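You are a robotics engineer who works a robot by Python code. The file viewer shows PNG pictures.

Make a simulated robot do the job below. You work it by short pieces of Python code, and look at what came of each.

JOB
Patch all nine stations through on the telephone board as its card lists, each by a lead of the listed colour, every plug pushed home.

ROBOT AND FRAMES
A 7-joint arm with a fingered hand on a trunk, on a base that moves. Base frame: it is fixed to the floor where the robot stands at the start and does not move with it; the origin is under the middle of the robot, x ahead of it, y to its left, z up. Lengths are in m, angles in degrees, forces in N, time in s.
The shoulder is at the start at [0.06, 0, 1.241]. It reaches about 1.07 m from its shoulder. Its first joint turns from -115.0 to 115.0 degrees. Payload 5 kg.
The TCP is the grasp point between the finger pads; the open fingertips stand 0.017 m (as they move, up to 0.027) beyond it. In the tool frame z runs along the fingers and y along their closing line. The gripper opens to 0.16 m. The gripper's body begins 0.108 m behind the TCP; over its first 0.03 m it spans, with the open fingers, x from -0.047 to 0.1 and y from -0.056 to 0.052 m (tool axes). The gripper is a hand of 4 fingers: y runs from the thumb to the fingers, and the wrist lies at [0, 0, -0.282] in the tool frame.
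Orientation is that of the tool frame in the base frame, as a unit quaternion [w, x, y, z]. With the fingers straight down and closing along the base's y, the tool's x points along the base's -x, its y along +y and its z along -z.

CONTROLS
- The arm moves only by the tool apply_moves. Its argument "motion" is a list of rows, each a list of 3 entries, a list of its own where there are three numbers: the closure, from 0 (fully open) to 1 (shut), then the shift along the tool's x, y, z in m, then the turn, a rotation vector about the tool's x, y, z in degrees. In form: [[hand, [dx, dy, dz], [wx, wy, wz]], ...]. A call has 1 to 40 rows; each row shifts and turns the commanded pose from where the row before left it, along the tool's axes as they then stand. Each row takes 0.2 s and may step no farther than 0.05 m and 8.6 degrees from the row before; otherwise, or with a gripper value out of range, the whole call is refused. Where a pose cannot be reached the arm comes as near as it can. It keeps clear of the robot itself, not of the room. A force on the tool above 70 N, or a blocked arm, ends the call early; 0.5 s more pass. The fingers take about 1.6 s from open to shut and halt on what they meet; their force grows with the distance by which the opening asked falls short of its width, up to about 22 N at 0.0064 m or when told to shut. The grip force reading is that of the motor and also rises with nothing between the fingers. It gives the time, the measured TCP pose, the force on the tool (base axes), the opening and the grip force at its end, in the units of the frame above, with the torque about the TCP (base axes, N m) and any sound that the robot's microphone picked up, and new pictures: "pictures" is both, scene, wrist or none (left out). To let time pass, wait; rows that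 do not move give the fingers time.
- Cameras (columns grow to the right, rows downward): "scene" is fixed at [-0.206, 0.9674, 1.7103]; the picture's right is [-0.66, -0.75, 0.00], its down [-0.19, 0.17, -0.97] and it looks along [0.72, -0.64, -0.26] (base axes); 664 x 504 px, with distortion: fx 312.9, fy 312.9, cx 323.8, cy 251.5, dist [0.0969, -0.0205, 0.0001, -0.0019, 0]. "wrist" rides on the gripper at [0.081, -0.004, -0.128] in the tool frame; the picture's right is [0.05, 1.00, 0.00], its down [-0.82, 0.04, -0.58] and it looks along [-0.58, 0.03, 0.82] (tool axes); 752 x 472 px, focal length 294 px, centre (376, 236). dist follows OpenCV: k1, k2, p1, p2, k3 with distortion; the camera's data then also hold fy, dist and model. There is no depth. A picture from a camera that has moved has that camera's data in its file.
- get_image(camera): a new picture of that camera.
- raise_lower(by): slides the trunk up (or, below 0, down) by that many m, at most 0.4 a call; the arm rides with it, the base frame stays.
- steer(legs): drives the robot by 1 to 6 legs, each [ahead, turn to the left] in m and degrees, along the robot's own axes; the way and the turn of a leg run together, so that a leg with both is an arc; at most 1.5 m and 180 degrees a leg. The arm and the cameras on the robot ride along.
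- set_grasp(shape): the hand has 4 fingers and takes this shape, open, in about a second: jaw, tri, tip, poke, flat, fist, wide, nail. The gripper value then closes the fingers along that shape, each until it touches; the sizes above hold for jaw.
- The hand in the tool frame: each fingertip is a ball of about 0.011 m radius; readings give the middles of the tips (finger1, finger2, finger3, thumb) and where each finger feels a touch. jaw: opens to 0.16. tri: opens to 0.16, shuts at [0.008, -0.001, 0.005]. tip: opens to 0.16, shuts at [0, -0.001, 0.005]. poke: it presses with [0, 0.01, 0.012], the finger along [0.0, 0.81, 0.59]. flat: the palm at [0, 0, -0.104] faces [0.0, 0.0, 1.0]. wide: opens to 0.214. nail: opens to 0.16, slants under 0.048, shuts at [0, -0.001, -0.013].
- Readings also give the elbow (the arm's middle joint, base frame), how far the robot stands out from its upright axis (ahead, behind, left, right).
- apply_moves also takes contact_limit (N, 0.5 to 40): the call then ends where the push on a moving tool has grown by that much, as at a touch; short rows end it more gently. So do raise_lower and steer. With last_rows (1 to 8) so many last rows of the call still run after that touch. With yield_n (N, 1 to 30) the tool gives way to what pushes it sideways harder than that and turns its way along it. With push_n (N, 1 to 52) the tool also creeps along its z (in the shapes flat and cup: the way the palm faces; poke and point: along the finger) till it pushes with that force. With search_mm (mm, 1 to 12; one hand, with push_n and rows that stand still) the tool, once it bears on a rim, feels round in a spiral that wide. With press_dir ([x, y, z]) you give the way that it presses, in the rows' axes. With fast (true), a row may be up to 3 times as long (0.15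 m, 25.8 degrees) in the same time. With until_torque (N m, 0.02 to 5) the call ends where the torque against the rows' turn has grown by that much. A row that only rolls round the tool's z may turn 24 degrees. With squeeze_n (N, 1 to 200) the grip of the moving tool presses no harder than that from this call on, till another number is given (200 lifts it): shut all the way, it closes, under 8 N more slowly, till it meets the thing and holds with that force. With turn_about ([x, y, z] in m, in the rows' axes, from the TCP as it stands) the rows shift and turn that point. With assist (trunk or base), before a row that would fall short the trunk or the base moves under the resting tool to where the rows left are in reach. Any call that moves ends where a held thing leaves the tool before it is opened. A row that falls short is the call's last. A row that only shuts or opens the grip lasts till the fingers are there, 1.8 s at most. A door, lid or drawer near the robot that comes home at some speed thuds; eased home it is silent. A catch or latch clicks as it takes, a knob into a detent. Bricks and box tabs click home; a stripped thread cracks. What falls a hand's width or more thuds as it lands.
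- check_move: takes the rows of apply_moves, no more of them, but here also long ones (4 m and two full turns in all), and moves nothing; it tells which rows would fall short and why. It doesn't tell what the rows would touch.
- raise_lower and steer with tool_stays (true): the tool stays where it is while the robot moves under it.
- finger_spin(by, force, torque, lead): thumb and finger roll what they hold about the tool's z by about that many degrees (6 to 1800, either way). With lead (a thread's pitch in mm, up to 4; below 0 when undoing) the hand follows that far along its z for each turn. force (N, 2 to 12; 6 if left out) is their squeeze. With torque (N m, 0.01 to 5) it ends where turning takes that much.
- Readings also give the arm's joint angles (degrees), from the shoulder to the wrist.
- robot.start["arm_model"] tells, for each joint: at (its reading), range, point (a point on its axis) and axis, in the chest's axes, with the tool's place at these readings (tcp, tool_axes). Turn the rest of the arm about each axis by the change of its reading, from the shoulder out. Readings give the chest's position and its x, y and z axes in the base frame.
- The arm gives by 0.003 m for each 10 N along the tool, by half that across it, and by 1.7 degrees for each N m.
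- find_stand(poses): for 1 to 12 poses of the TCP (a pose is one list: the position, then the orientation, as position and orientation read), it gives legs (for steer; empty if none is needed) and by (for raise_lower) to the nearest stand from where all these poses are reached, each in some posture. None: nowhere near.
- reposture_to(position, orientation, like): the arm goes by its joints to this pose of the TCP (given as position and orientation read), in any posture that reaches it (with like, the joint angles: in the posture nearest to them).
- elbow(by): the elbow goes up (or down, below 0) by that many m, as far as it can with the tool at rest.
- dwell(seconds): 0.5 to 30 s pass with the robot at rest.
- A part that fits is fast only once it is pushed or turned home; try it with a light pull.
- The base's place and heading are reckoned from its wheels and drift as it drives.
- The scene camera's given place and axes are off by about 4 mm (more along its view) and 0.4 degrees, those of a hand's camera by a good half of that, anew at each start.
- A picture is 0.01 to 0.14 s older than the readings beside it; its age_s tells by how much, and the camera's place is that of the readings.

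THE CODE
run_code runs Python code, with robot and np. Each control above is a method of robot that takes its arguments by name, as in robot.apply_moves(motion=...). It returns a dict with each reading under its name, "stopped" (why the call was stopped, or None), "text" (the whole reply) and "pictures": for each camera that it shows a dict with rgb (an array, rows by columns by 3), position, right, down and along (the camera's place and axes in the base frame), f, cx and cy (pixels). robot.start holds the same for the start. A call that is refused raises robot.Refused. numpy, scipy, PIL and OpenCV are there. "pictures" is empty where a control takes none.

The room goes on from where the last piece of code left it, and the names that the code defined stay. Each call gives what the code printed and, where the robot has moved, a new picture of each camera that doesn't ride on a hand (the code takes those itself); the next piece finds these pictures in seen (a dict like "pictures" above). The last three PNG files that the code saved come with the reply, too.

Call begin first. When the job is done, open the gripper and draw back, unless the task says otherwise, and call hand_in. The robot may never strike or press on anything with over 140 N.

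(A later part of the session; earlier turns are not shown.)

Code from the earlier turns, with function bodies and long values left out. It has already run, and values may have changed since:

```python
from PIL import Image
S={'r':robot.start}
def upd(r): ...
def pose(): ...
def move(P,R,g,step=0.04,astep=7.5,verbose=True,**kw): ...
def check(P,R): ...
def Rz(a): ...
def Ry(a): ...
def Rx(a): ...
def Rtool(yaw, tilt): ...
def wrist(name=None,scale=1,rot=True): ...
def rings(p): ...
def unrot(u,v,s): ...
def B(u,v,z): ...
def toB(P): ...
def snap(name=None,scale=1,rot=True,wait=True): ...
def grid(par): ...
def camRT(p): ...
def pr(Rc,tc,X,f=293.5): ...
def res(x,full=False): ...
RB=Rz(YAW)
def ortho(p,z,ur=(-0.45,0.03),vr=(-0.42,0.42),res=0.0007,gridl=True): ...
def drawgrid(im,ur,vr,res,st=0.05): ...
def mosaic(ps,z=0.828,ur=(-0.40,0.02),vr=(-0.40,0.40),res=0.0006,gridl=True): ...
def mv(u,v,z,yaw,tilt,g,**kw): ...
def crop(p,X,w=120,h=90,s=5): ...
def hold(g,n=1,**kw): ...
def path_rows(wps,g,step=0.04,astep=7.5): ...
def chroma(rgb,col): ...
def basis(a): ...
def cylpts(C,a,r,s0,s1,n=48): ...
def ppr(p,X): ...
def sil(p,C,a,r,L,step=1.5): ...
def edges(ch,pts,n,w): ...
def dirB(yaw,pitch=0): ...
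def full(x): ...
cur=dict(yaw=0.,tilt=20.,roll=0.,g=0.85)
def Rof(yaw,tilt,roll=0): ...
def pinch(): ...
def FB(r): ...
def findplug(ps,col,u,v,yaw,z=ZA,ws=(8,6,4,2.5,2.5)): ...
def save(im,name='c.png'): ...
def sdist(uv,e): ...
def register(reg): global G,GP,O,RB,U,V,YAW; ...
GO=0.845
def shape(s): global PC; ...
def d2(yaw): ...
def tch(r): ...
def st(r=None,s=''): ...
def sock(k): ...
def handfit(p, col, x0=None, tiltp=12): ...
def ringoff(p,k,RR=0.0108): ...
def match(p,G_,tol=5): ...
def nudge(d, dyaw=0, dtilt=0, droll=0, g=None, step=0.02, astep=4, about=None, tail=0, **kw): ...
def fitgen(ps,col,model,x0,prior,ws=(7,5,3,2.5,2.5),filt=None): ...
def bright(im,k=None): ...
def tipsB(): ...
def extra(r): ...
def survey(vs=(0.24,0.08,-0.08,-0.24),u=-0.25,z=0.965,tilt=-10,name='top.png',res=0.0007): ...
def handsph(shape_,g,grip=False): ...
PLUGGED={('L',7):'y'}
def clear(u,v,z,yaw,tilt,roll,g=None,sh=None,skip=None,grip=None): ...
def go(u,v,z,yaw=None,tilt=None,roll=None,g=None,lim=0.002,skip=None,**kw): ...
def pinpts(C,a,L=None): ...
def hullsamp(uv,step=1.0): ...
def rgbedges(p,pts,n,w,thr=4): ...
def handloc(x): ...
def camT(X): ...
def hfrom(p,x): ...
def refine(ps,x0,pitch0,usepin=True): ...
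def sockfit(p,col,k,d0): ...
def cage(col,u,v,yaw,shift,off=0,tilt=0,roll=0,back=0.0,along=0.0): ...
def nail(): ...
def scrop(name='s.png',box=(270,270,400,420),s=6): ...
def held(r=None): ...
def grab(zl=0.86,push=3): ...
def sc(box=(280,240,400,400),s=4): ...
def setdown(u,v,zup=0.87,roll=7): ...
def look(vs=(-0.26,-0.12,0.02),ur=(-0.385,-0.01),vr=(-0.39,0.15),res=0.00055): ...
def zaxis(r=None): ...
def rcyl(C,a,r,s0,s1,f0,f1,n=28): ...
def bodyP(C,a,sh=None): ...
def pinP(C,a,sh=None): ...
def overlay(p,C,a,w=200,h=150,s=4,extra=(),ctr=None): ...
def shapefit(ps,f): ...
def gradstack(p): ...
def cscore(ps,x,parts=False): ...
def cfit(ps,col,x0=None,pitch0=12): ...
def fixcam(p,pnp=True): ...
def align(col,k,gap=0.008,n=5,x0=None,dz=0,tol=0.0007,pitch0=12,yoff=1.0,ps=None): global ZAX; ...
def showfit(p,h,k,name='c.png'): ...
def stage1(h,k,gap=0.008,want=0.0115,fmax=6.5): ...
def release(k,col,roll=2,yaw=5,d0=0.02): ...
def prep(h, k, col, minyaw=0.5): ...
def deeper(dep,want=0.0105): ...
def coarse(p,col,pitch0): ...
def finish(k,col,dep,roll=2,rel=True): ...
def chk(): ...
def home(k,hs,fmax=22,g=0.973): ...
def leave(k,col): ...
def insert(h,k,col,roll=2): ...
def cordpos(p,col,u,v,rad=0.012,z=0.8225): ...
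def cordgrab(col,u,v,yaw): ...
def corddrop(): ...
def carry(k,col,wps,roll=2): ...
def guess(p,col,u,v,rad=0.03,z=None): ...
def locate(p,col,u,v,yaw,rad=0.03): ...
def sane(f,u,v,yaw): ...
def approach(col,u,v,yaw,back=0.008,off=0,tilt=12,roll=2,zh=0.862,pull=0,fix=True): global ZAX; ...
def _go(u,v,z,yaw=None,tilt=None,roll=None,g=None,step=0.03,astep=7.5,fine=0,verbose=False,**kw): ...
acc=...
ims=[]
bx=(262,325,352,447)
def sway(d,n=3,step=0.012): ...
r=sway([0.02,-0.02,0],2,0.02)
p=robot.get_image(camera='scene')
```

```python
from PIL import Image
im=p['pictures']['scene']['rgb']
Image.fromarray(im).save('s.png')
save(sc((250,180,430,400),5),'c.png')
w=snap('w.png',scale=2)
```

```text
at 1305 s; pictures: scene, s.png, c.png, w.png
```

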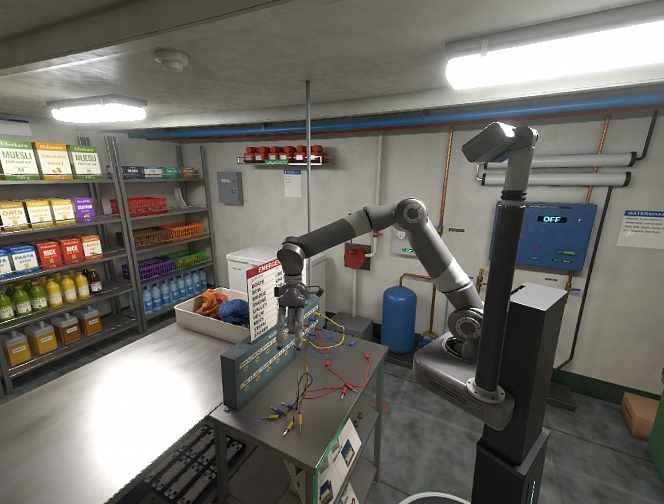

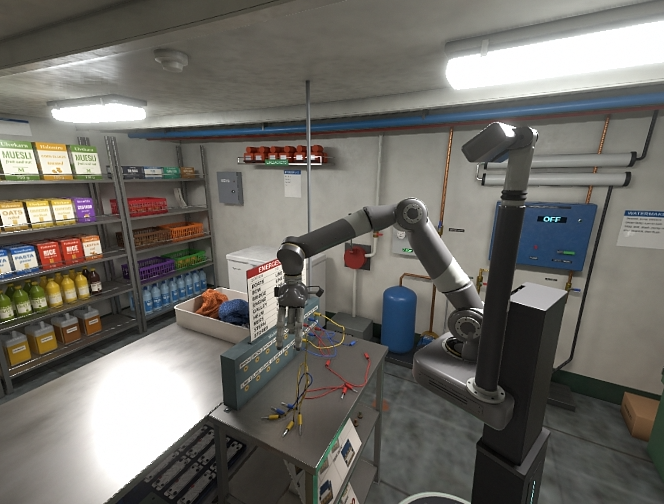

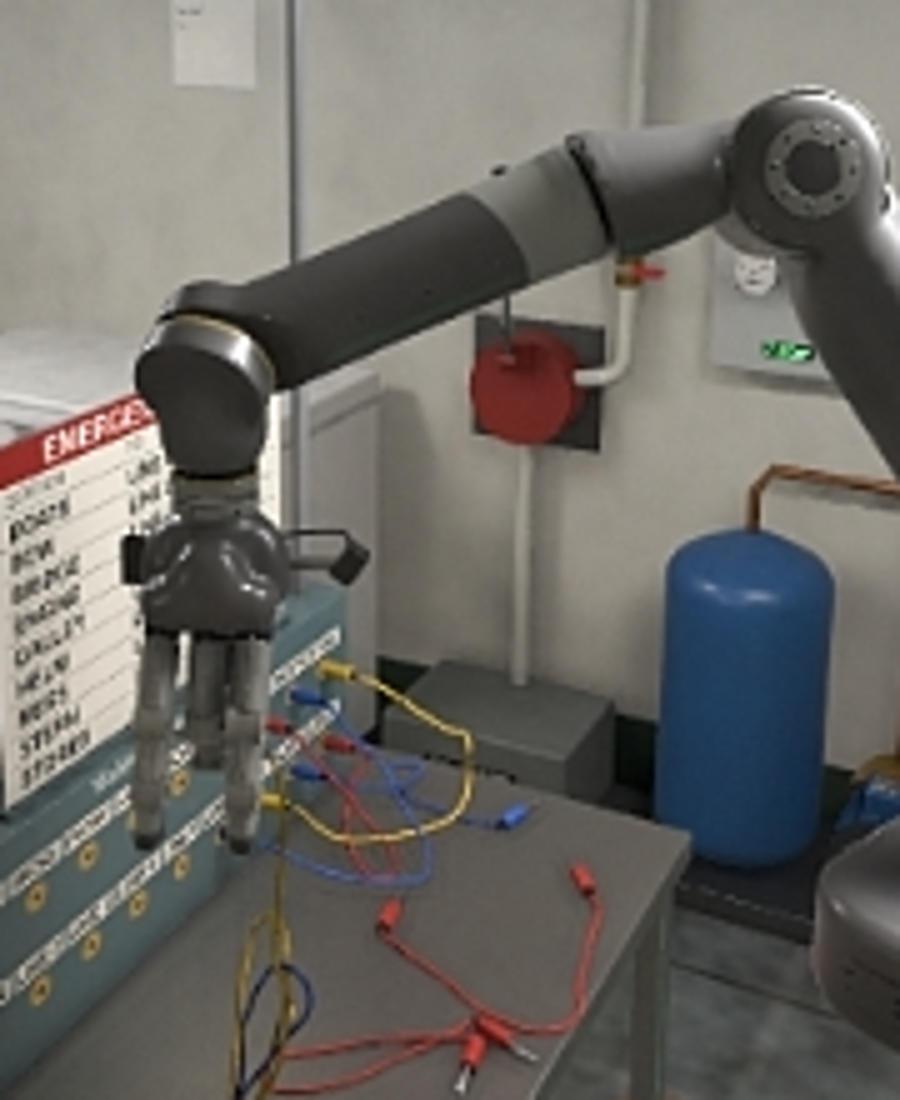

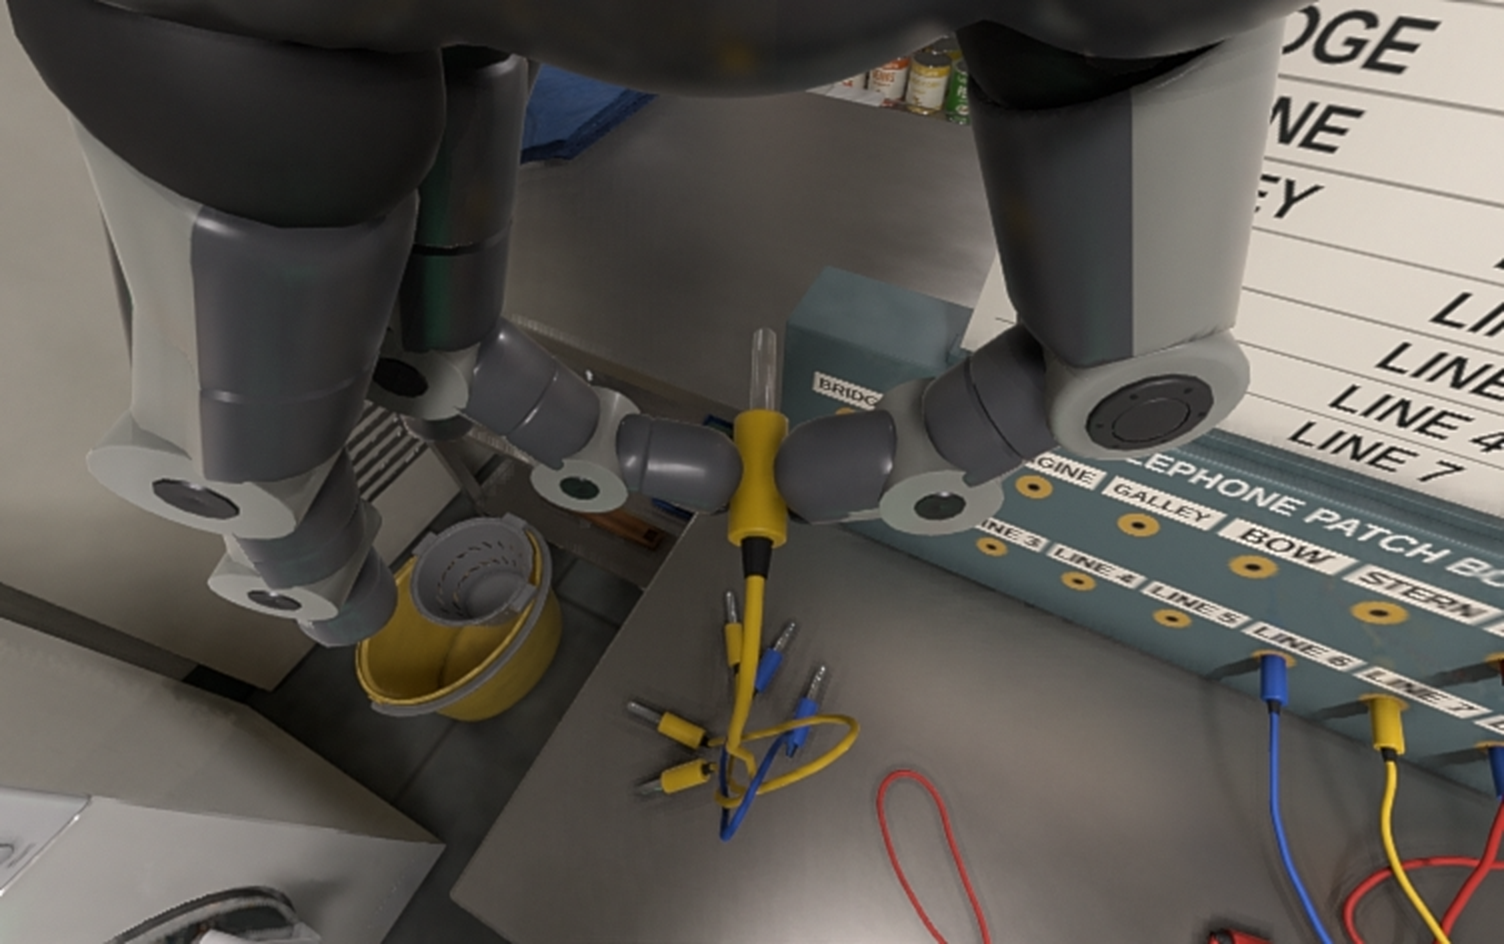

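```python
a=sc((255,335,345,445),9)
save(a,'c.png')
w=snap()
im=w['rgb']; print(im.shape)
import cv2
r_=np.rot90(im,2) if False else im
img=np.array(Image.open('w.png'))
save(cv2.resize(img[560:900,580:920],None,fx=3,fy=3,interpolation=cv2.INTER_CUBIC),'d.png')
```

```text
(472, 752, 3)
at 1306 s; pictures: scene, c.png, d.png
```

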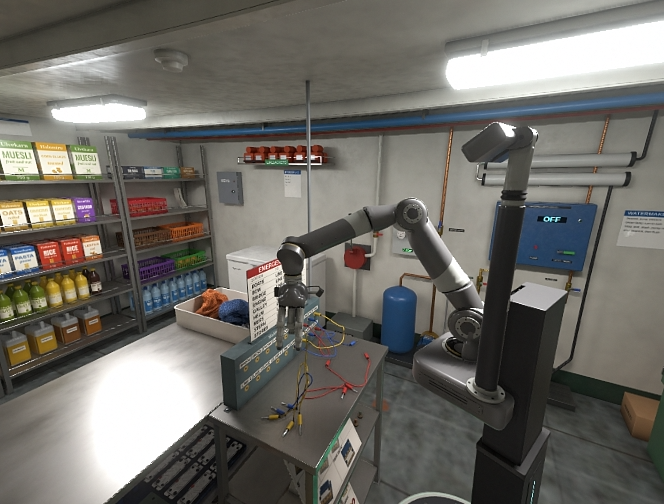

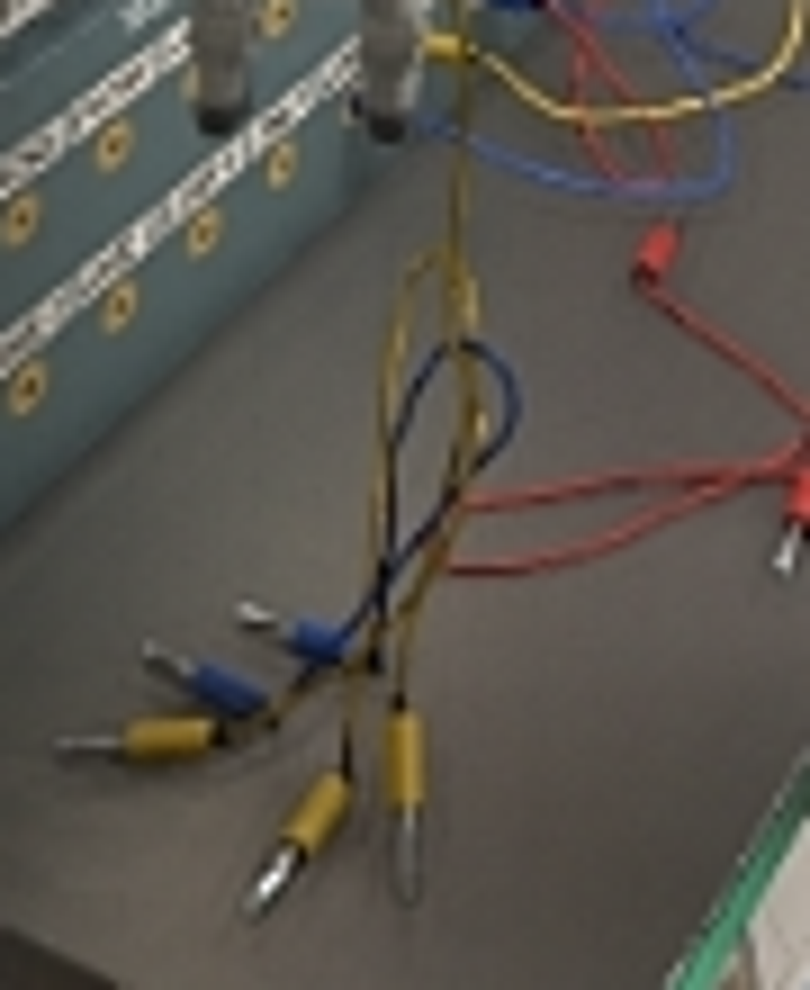

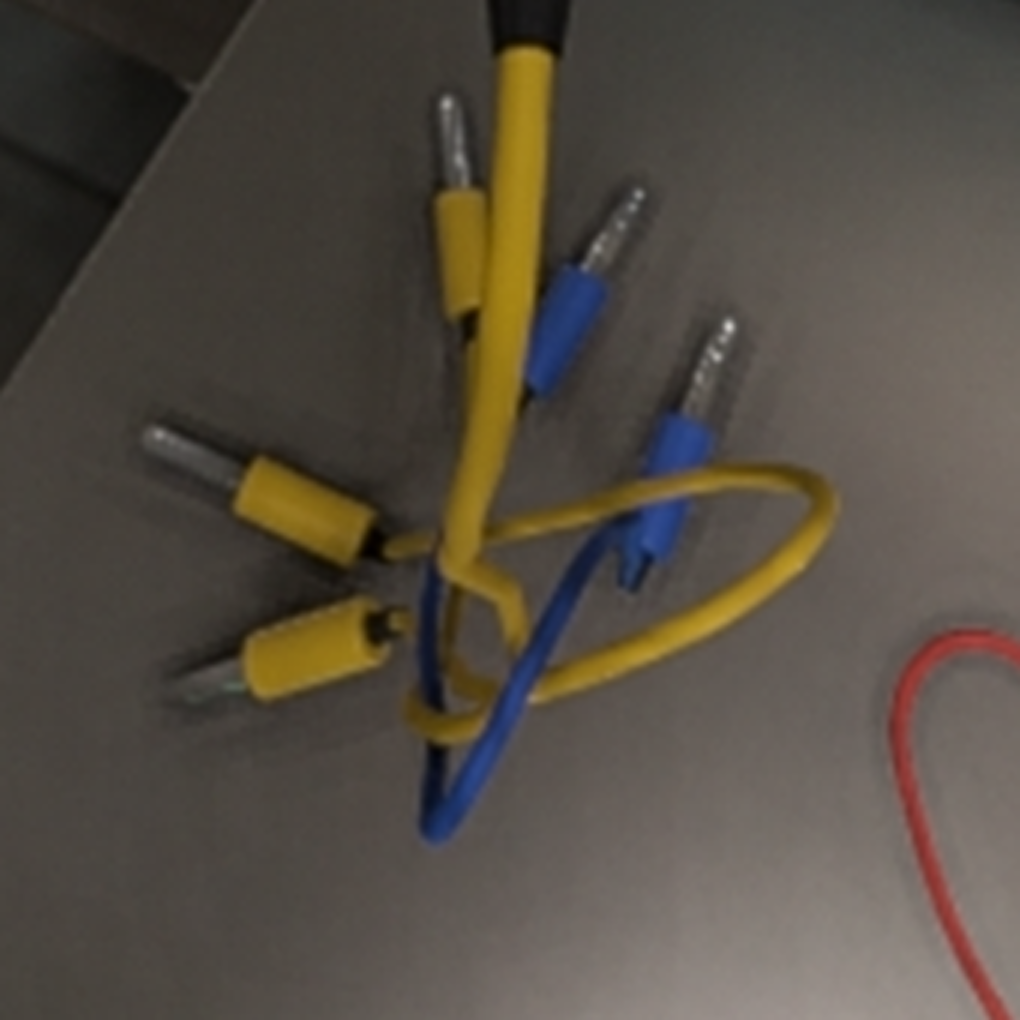

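```python
ims=[]
for w in [(-0.225,0.16,1.155,0),(-0.24,0.09,1.10,-25),(-0.25,0.04,1.03,-45)]:
    r=go(*w,step=0.012,astep=4,contact_limit=3);st(r)
    ims.append(sc((255,320,385,445),4))
    if r['stopped'] or not held(): break
save(np.hstack(ims),'c.png');p=snap('w.png',1.5)
```

```text
pinch [-224.7  160.4 1155.4] F [ 0.7  0.2 -0.3] open 0.0067 ff 10.2 stop  touch [None, [-1.0, 5.0, -10.0], None, [-1.0, -8.0, -11.0]]
 pinch [-239.7   89.4 1099.1] F [-0.7 -0.6 -0.6] open 0.0067 ff 10.2 stop  touch [None, [-1.0, 5.0, -9.0], None, [-1.0, -8.0, -10.0]]
 pinch [-252.9   40.1 1031.5] F [ 0.6 -0.1 -0.4] open 0.0067 ff 9.6 stop  touch [None, [-2.0, 5.0, -9.0], None, [-1.0, -8.0, -9.0]]
at 1318 s; pictures: scene, c.png, w.png
```

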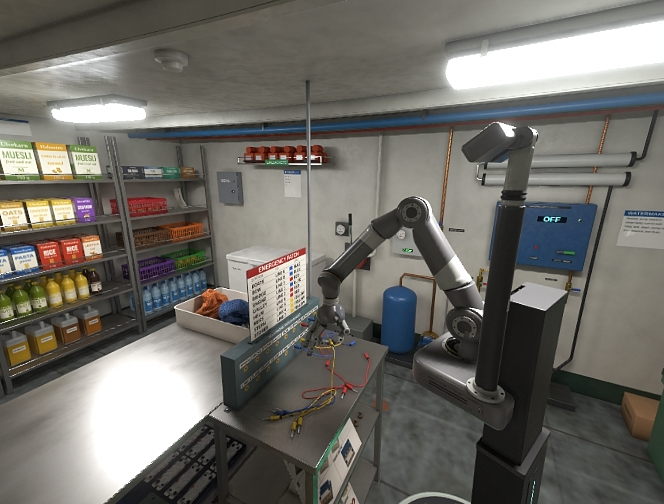

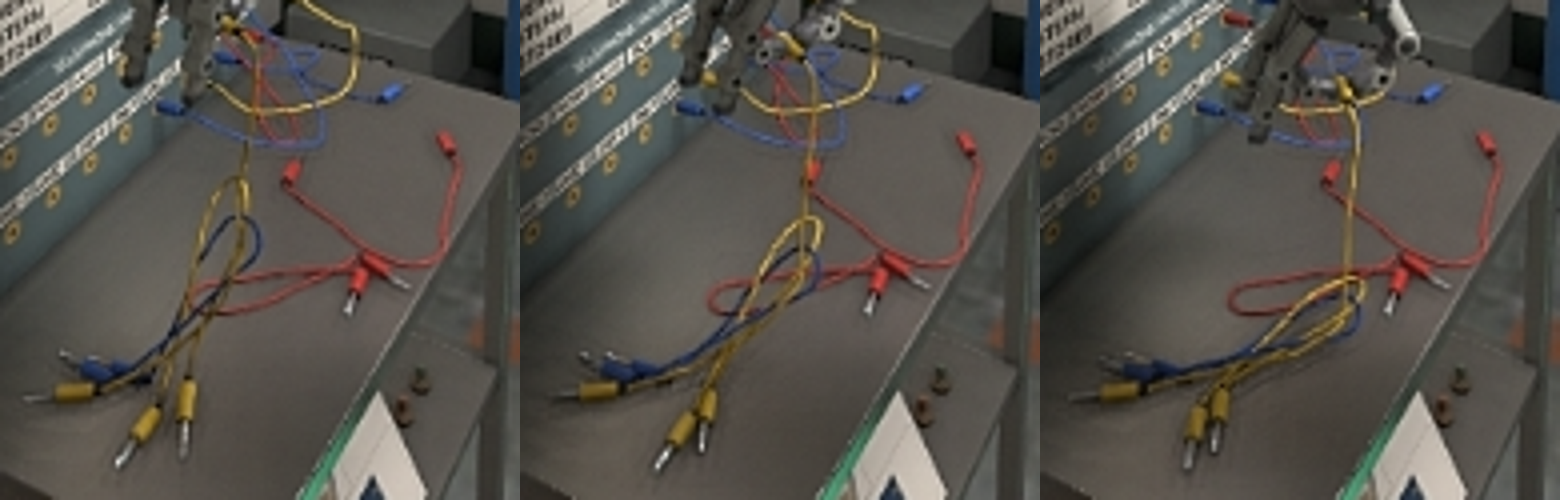

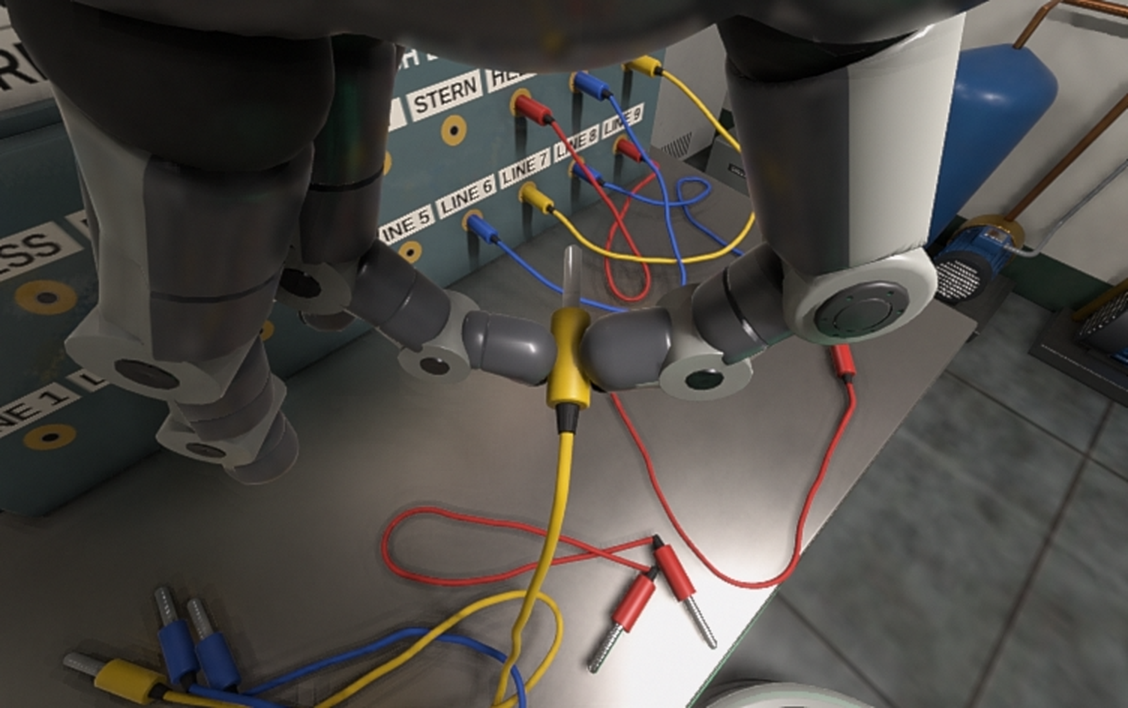

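```python
ims=[]
for w in [(-0.21,0.025,0.97,-35),(-0.165,0.015,0.91,-25),(-0.14,0.01,0.87,-20)]:
    r=go(*w,step=0.012,astep=4,contact_limit=3);st(r)
    ims.append(sc((255,320,385,445),4))
    if r['stopped'] or not held(): break
save(np.hstack(ims),'c.png');p=snap('w.png',1.5)
```

```text
pinch [-209.4   24.6  969.9] F [ 0.1 -0.1  0. ] open 0.0067 ff 9.7 stop  touch [None, [-1.0, 6.0, -10.0], None, [-1.0, -8.0, -10.0]]
 pinch [-163.9   14.7  910.5] F [ 0.2  0.9 -0.8] open 0.0067 ff 10.1 stop  touch [None, [-1.0, 5.0, -9.0], None, [-0.0, -8.0, -10.0]]
 pinch [-140.4   12.2  870.9] F [ 0.6 -0.   0.2] open 0.0067 ff 10.4 stop  touch [None, [-0.0, 6.0, -9.0], None, [-0.0, -8.0, -10.0]]
at 1328 s; pictures: scene, c.png, w.png
```

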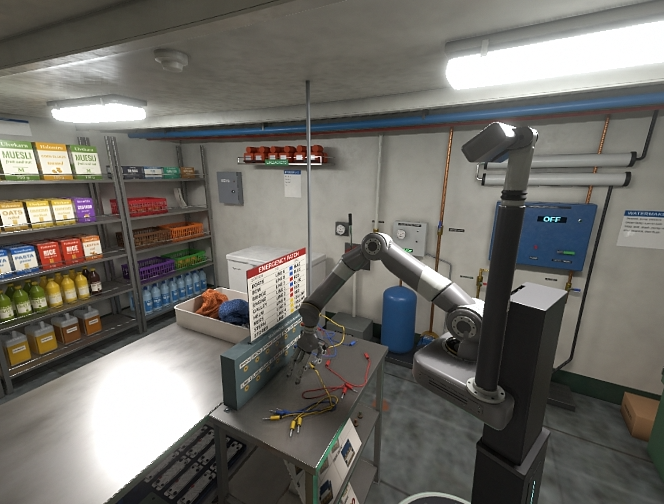

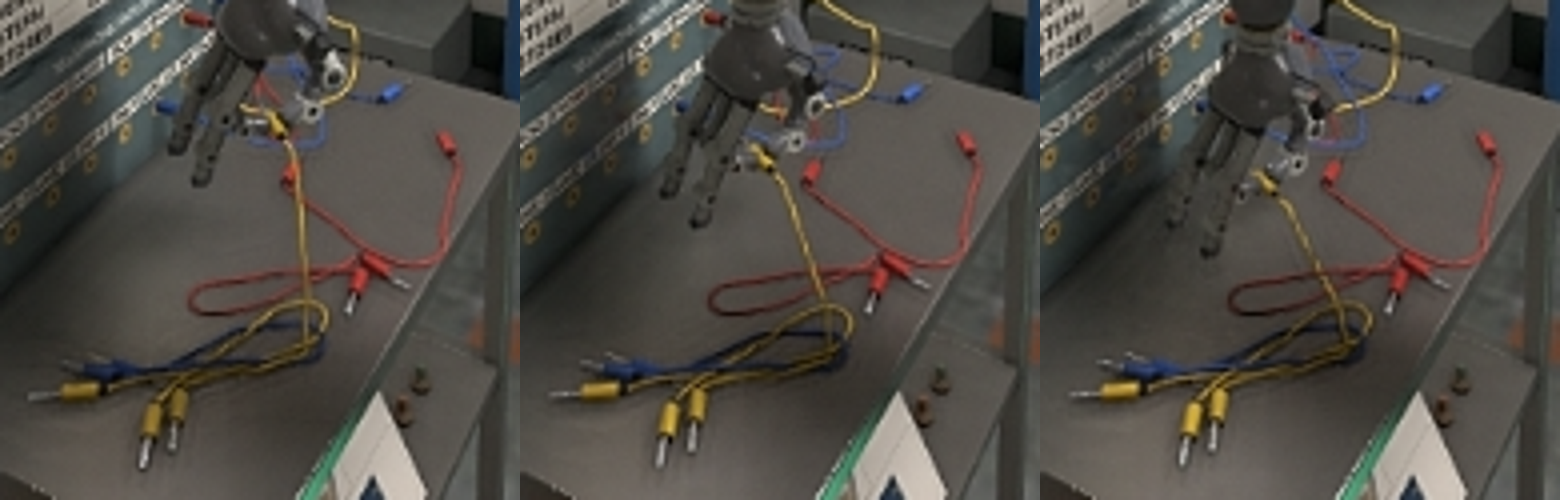

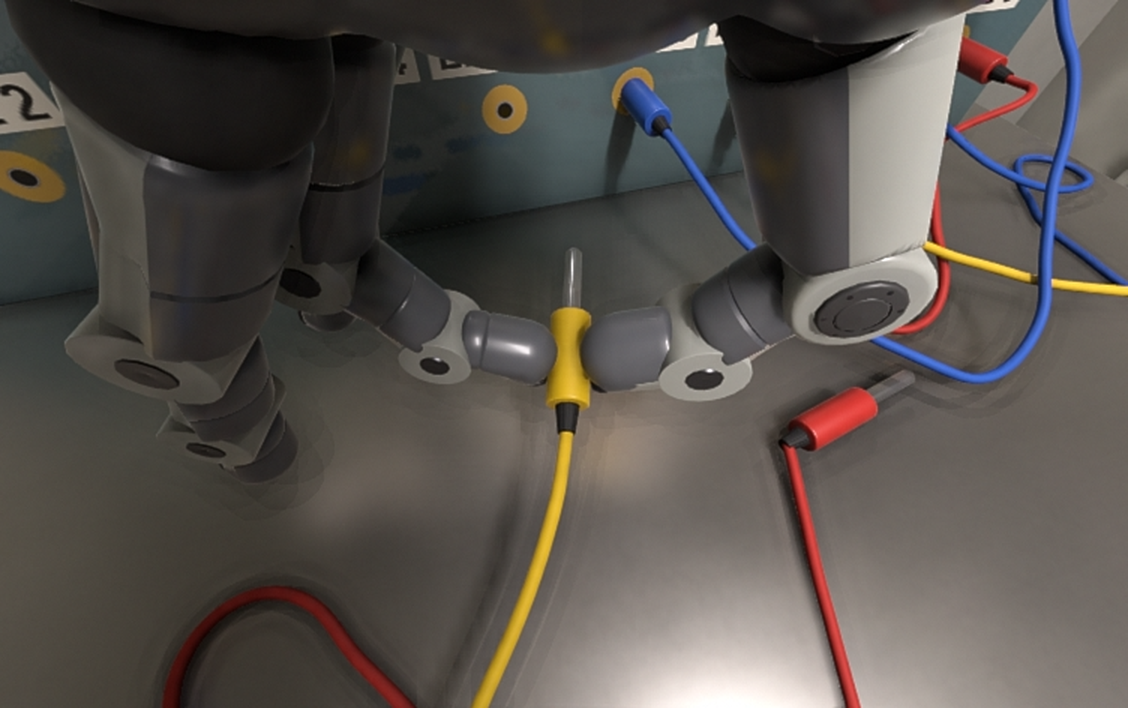

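```python
setdown(-0.135,0.012)
p=fixcam(snap('w.png',1.2))
go(-0.2,0.05,0.97,0,0,0)
sv=look(vs=(-0.08,0.08,0.24),vr=(-0.2,0.39),res=0.0005)
```

```text
set pinch [-133.4   11.4  834.2] F [ 0.6 -0.5  1.9] open 0.0069 ff 10.1 stop  touch [[30.0, 93.0, 14.0], [-0.0, 4.0, -9.0], [-30.0, 93.0, 14.0], [-1.0, -8.0, -10.0]]
at 1339 s; pictures: scene, w.png, top.png
```

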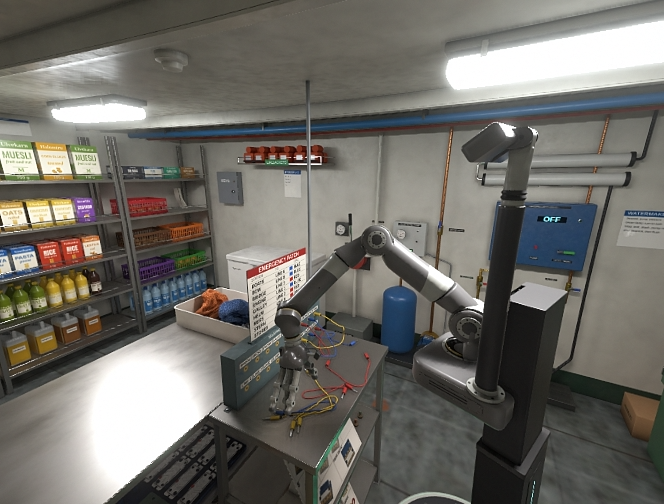

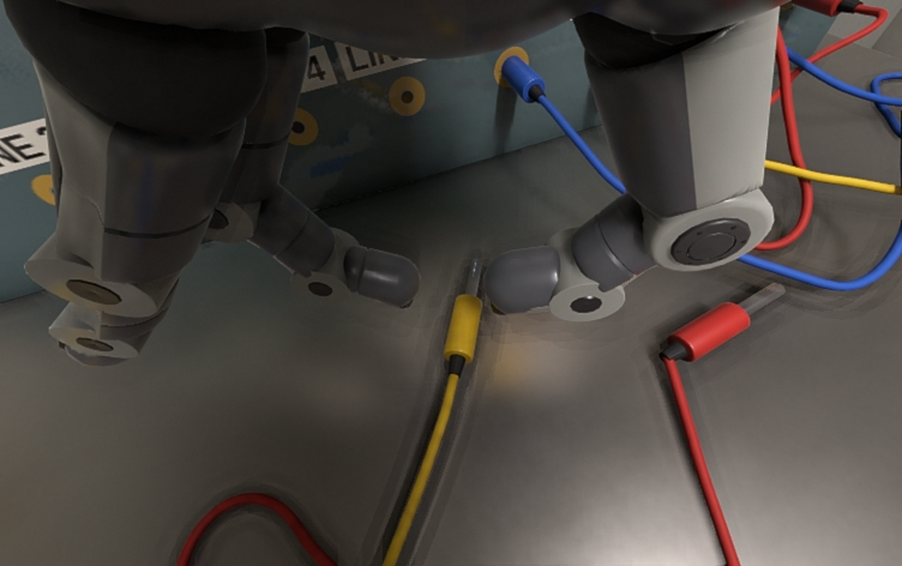

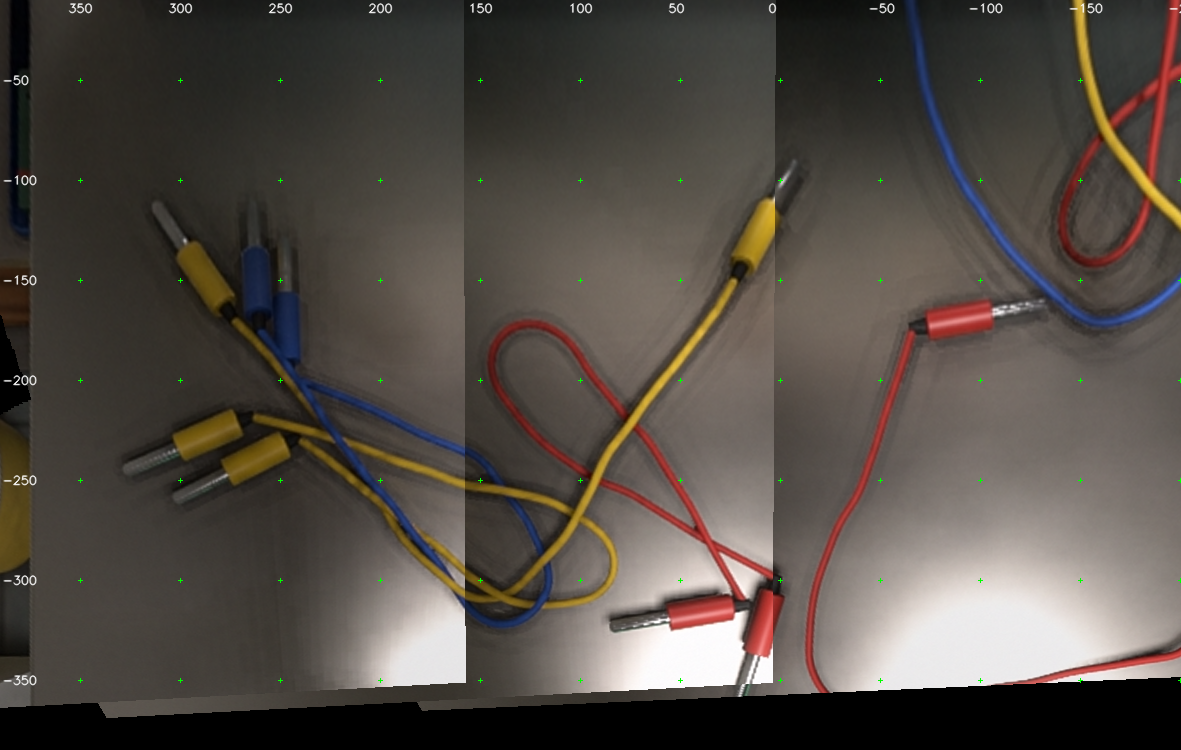

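```python
f=locate(sv[1],'y',-0.126,0.010,-30,0.03);print(f)
go(-0.15,0.02,0.92,-30,12,2,g=GO)
f=approach('y',*f[:3],back=0.009)
grab(0.865,push=4)
p,h=carry(('L',5),'y',[(-0.13,0.008,0.885,-10)],roll=2)
```

```text
(-0.13080518891732737, 0.012710924341204575, -28.05441362874336, 0.1957590533395408, 81.0)
seen [ -0.1318   0.0139 -27.4066   0.1567 120.    ]
between tips [10.8 -0.3 -6.9 -0.8 16.1] [0.43 0.37 0.48 0.35 0.59]
shut pinch [-140.8   17.7  832.7] F [1.  2.1 3.9] open 0.0087 ff 5.2 stop  touch [[31.0, 118.0, -3.0], [0.0, 4.0, -10.0], None, [2.0, -9.0, -11.0]]
lift pinch [-140.8   18.3  864. ] F [-0.2  0.7  0.1] open 0.0084 ff 4.8 stop  touch [None, [-0.0, 5.0, -9.0], None, [1.0, -9.0, -12.0]]
 pinch [-81.2  -2.1 886.6] F [-0.4 -0.1 -0.6] open 0.0059 ff 4.5 stop  touch [None, [-4.0, 4.0, -4.0], None, [-4.0, -10.0, -5.0]]
fit [ 8.1 -2.3 -5.1 -0.8 12.6] [0.44 0.25 0.55 0.52 0.66] rings 5 err [18.2  1.3  1.4] yaw -0.6 pitch -0.6
fit [ 7.7 -2.3 -5.1 -0.7 12.1] [0.48 0.3  0.54 0.52 0.56] rings 2 err [0.5 0.1 0.1] yaw -0.5 pitch -0.2
 pinch [-63.    1.  887.8] F [-0.5  0.3  0.6] open 0.0054 ff 4.4 stop  touch [None, [-3.0, 5.0, -5.0], None, [-2.0, -8.0, -5.0]]
at 1360 s; pictures: scene, w.png, c.png
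```

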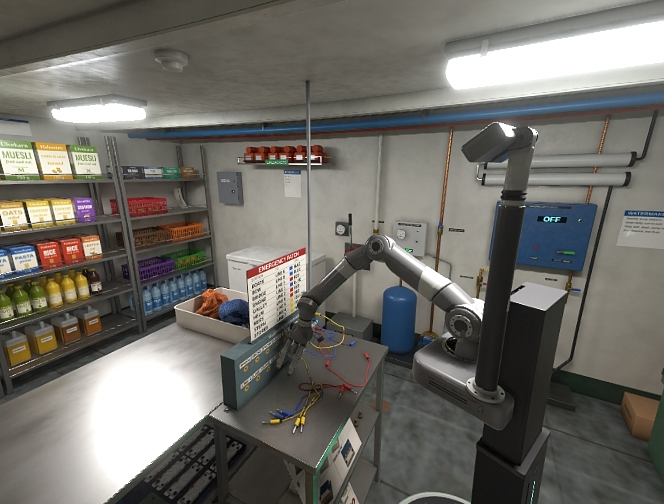

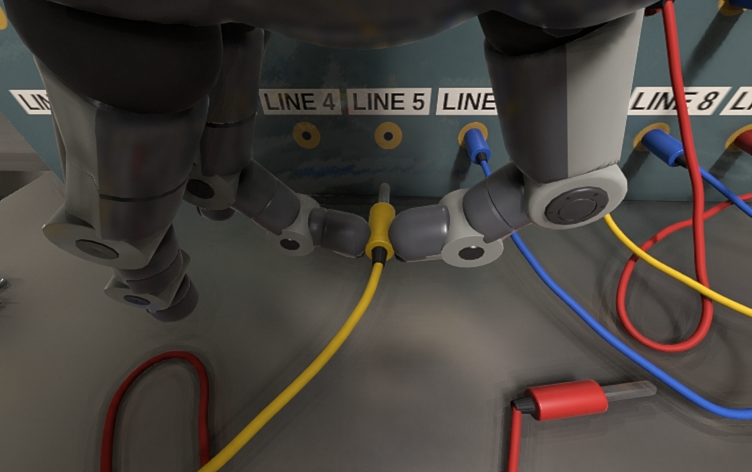

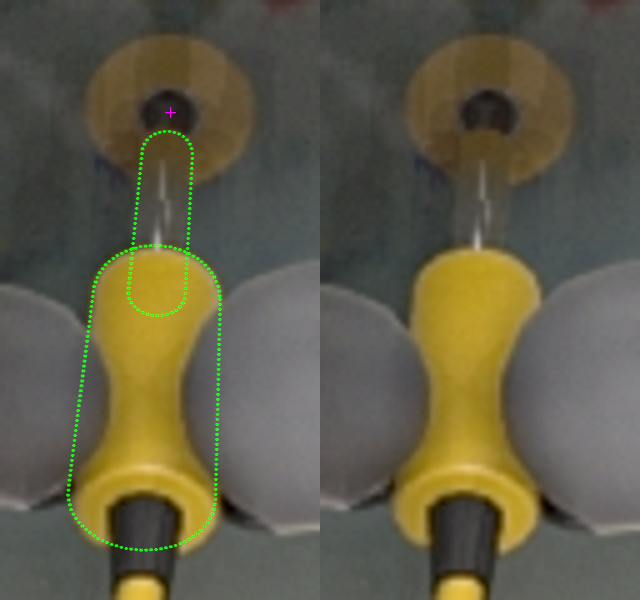

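```python
ok=insert(h,('L',5),'y',roll=2);print(ok,PLUGGED)
```

```text
0.2:0.5,0.3,-0.4 | 1.7:0.2,-0.5,-0.6 | 2.5:0.5,-0.8,-0.5 | 5.3:0.9,-0.7,-0.4 | 8.0:0.6,-0.7,0.3 | 8.1:3.3,-0.8,0.4 | 8.4:5.2,-0.3,0.4 | 8.7:5.5,-0.7,0.4 | 11.1:6.2,0.5,1.1 | 13.6:6.2,-0.4,0.3
stage1 depth 13.6 f3 -10.4 pinch [-40.9   0.5 887.5] F [-6.2 -0.4  0.3] open 0.0042 ff 9.9 stop  touch [None, [-1.0, 4.0, -4.0], [-39.0, 94.0, 6.0], [-4.0, -8.0, -3.0]]
standing [19.2 -0.5] 0.4 86 e [-2.1  1.2 -1.2] rings 2
 pinch [-59.5  -1.9 881. ] F [0.2 0.1 0.1] open 0.0201 ff 0.0 stop  touch []
-58.9:5 | -56.8:8 | -54.3:6 | -53.4:6 | -52.0:8 | -49.2:10 | -48.9:12 | -48.1:15 | -45.7:13 | -42.6:12 | -42.7:12 | -40.2:14 | -37.3:12 snap | -37.0:16
f3 -20.6 pinch [-37.   -0.2 880.4] F [-16.   -0.9   0. ] open 0.0043 ff 0.4 stop  touch [None, [-5.0, 7.0, -9.0], None, [-4.0, -6.0, -12.0]]
('L', 5) seat gap mm [-0.4 -1.1] 0.12 40
True {('L', 7): 'y', ('L', 9): 'r', ('L', 8): 'b', ('T', 7): 'r', ('T', 9): 'y', ('L', 6): 'b', ('T', 8): 'b', ('L', 5): 'y'}
at 1397 s; pictures: scene, c.png
```

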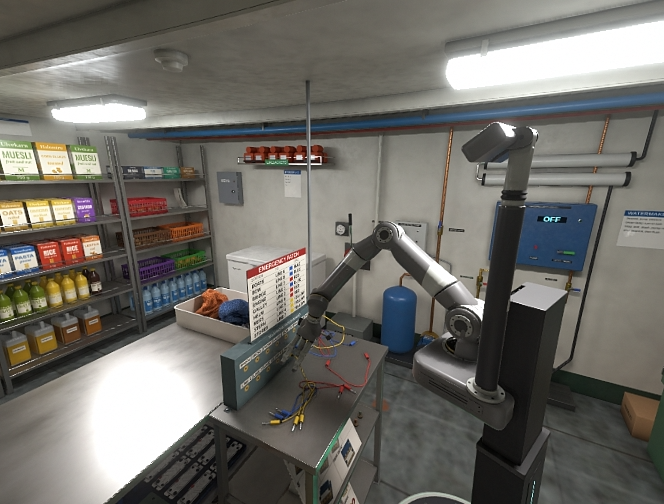

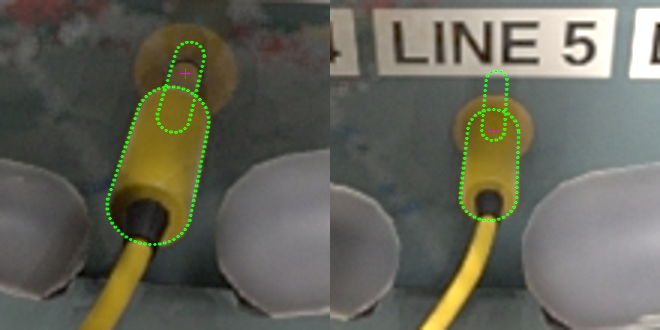

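```python
go(-0.2,0.03,0.97,0,0,0)
sv=look(vs=(0.05,0.21),vr=(-0.1,0.39),res=0.0004)
```

```text
at 1401 s; pictures: scene, top.png
```

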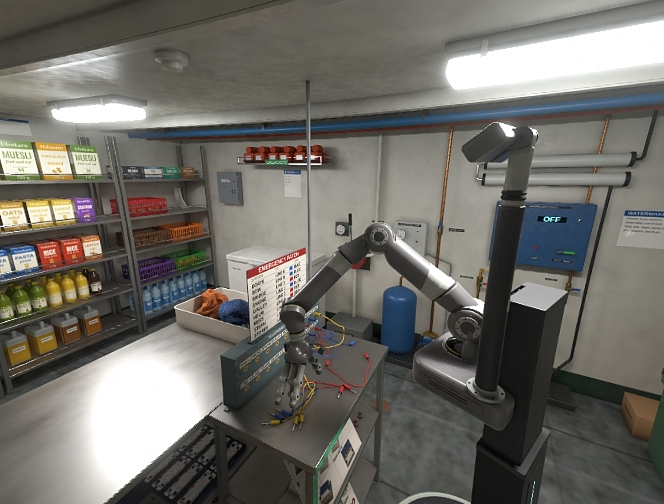

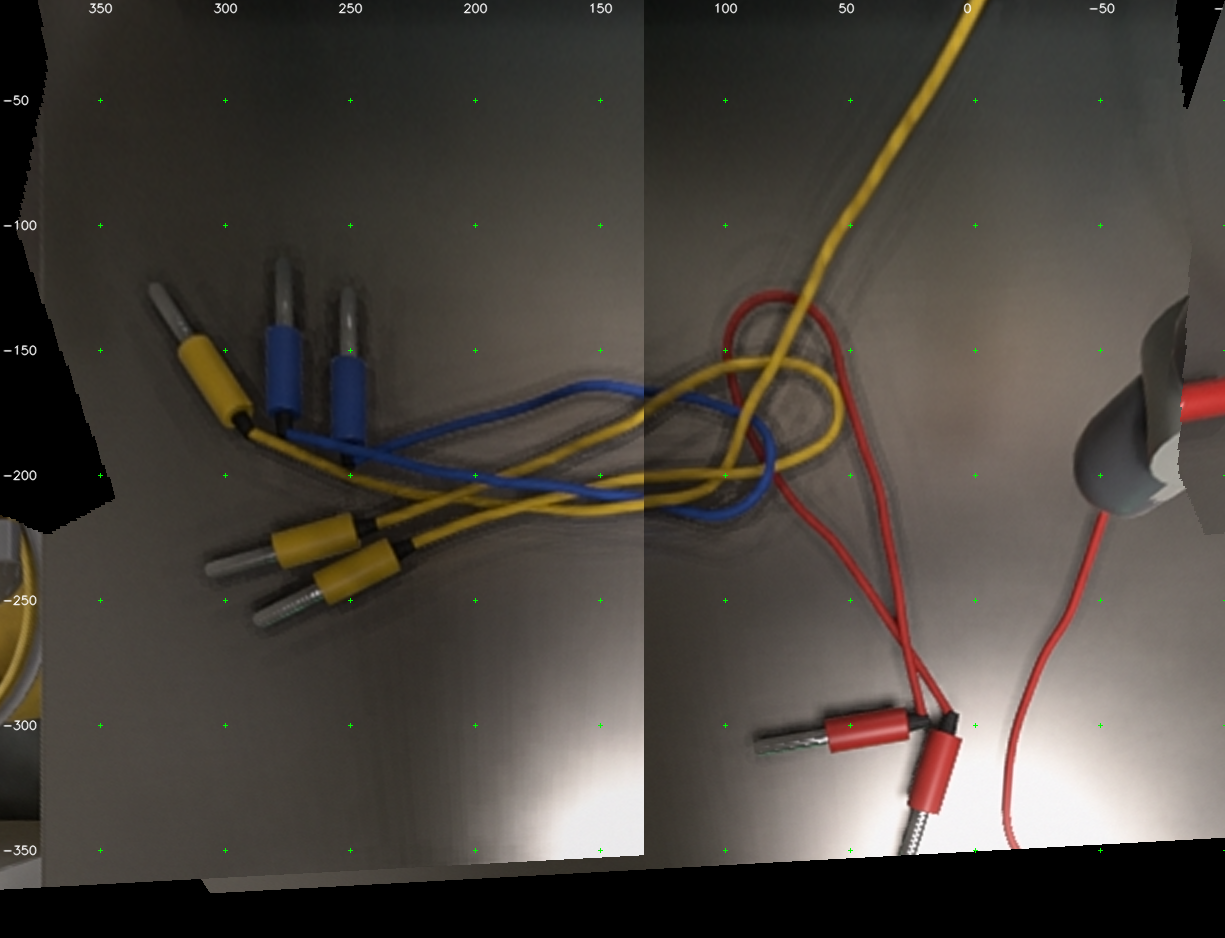

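```python
go(-0.17,0.16,0.90,0,0,0,g=0.3)
p=fixcam(snap('w.png',1.6))
im=mosaic([p],z=0.826,ur=(-0.27,-0.11),vr=(0.03,0.33),res=0.0002)
save(bright(im),'top.png')
go(-0.2,0.16,0.95,0,0,0)
```

```text
at 1403 s; pictures: scene, w.png, top.png
```

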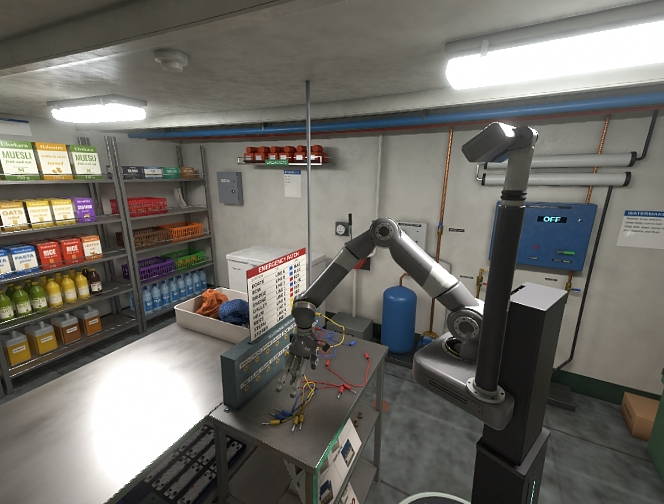

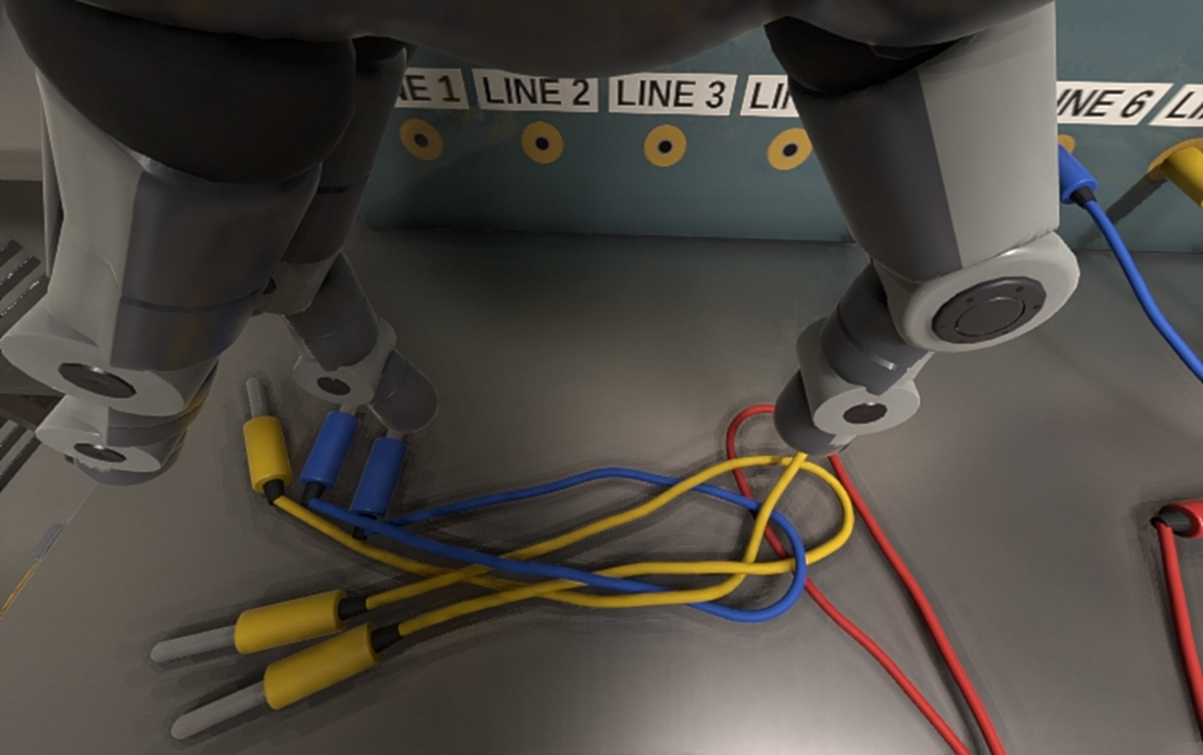

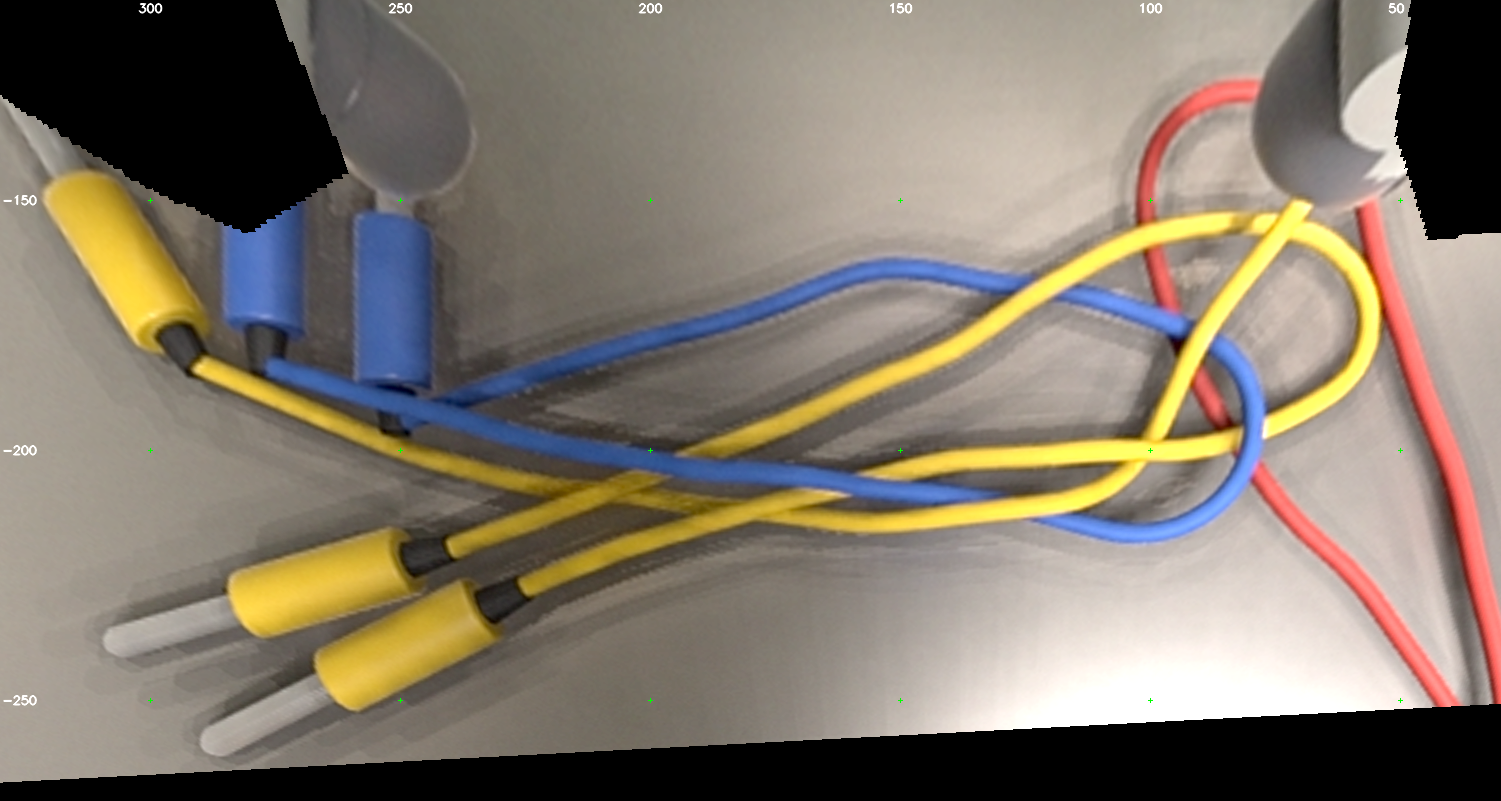

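```python
def pressdown(col,u,v,yaw,off=0,gp=0.975,roll=0,rad=0.015):
    if S['r']['shape']!='tip': shape('tip')
    hold(0.8);cur['g']=0.8
    go(u,v,0.875,yaw+off,0,roll,fine=1)
    p=fixcam(snap());f=locate(p,col,u,v,yaw,rad)
    if f is None or np.hypot(f[0]-u,f[1]-v)>0.012 or abs(f[2]-yaw)>20: print('using given place',f);f=(u,v,yaw)
    print('seen',np.round(f,4))
    go(f[0],f[1],0.858,f[2]+off,g=gp,fine=2)
    r=_go(f[0],f[1],0.836,step=0.003,contact_limit=2.5);st(r,'on plug')
    return f
def slide(d,dyaw=0,push=3):
    r=nudge([d[0],d[1],0],dyaw,step=0.004,astep=3,push_n=push);st(r,'slid');return r
def up(z=0.89):
    u,v,_=pinch();return go(u,v,z,step=0.012)
f=pressdown('b',-0.157,0.277,0)
p=fixcam(snap('w.png',1.2))
```

```text
seen [ -0.1609   0.2763   0.0235   0.1183 136.    ]
aerr 0.2 pinch [-159.6  275.4  839.1] F [ 0.7 -0.4  0.5] open 0.0041 ff 0.0 stop stopped in row 8: the force on the tool changed by as much a touch []
on plug pinch [-159.6  275.4  839.1] F [ 0.7 -0.4  0.5] open 0.0041 ff 0.0 stop stopped in row 8: the force on the tool changed by as much a touch []
at 1415 s; pictures: scene, w.png
```

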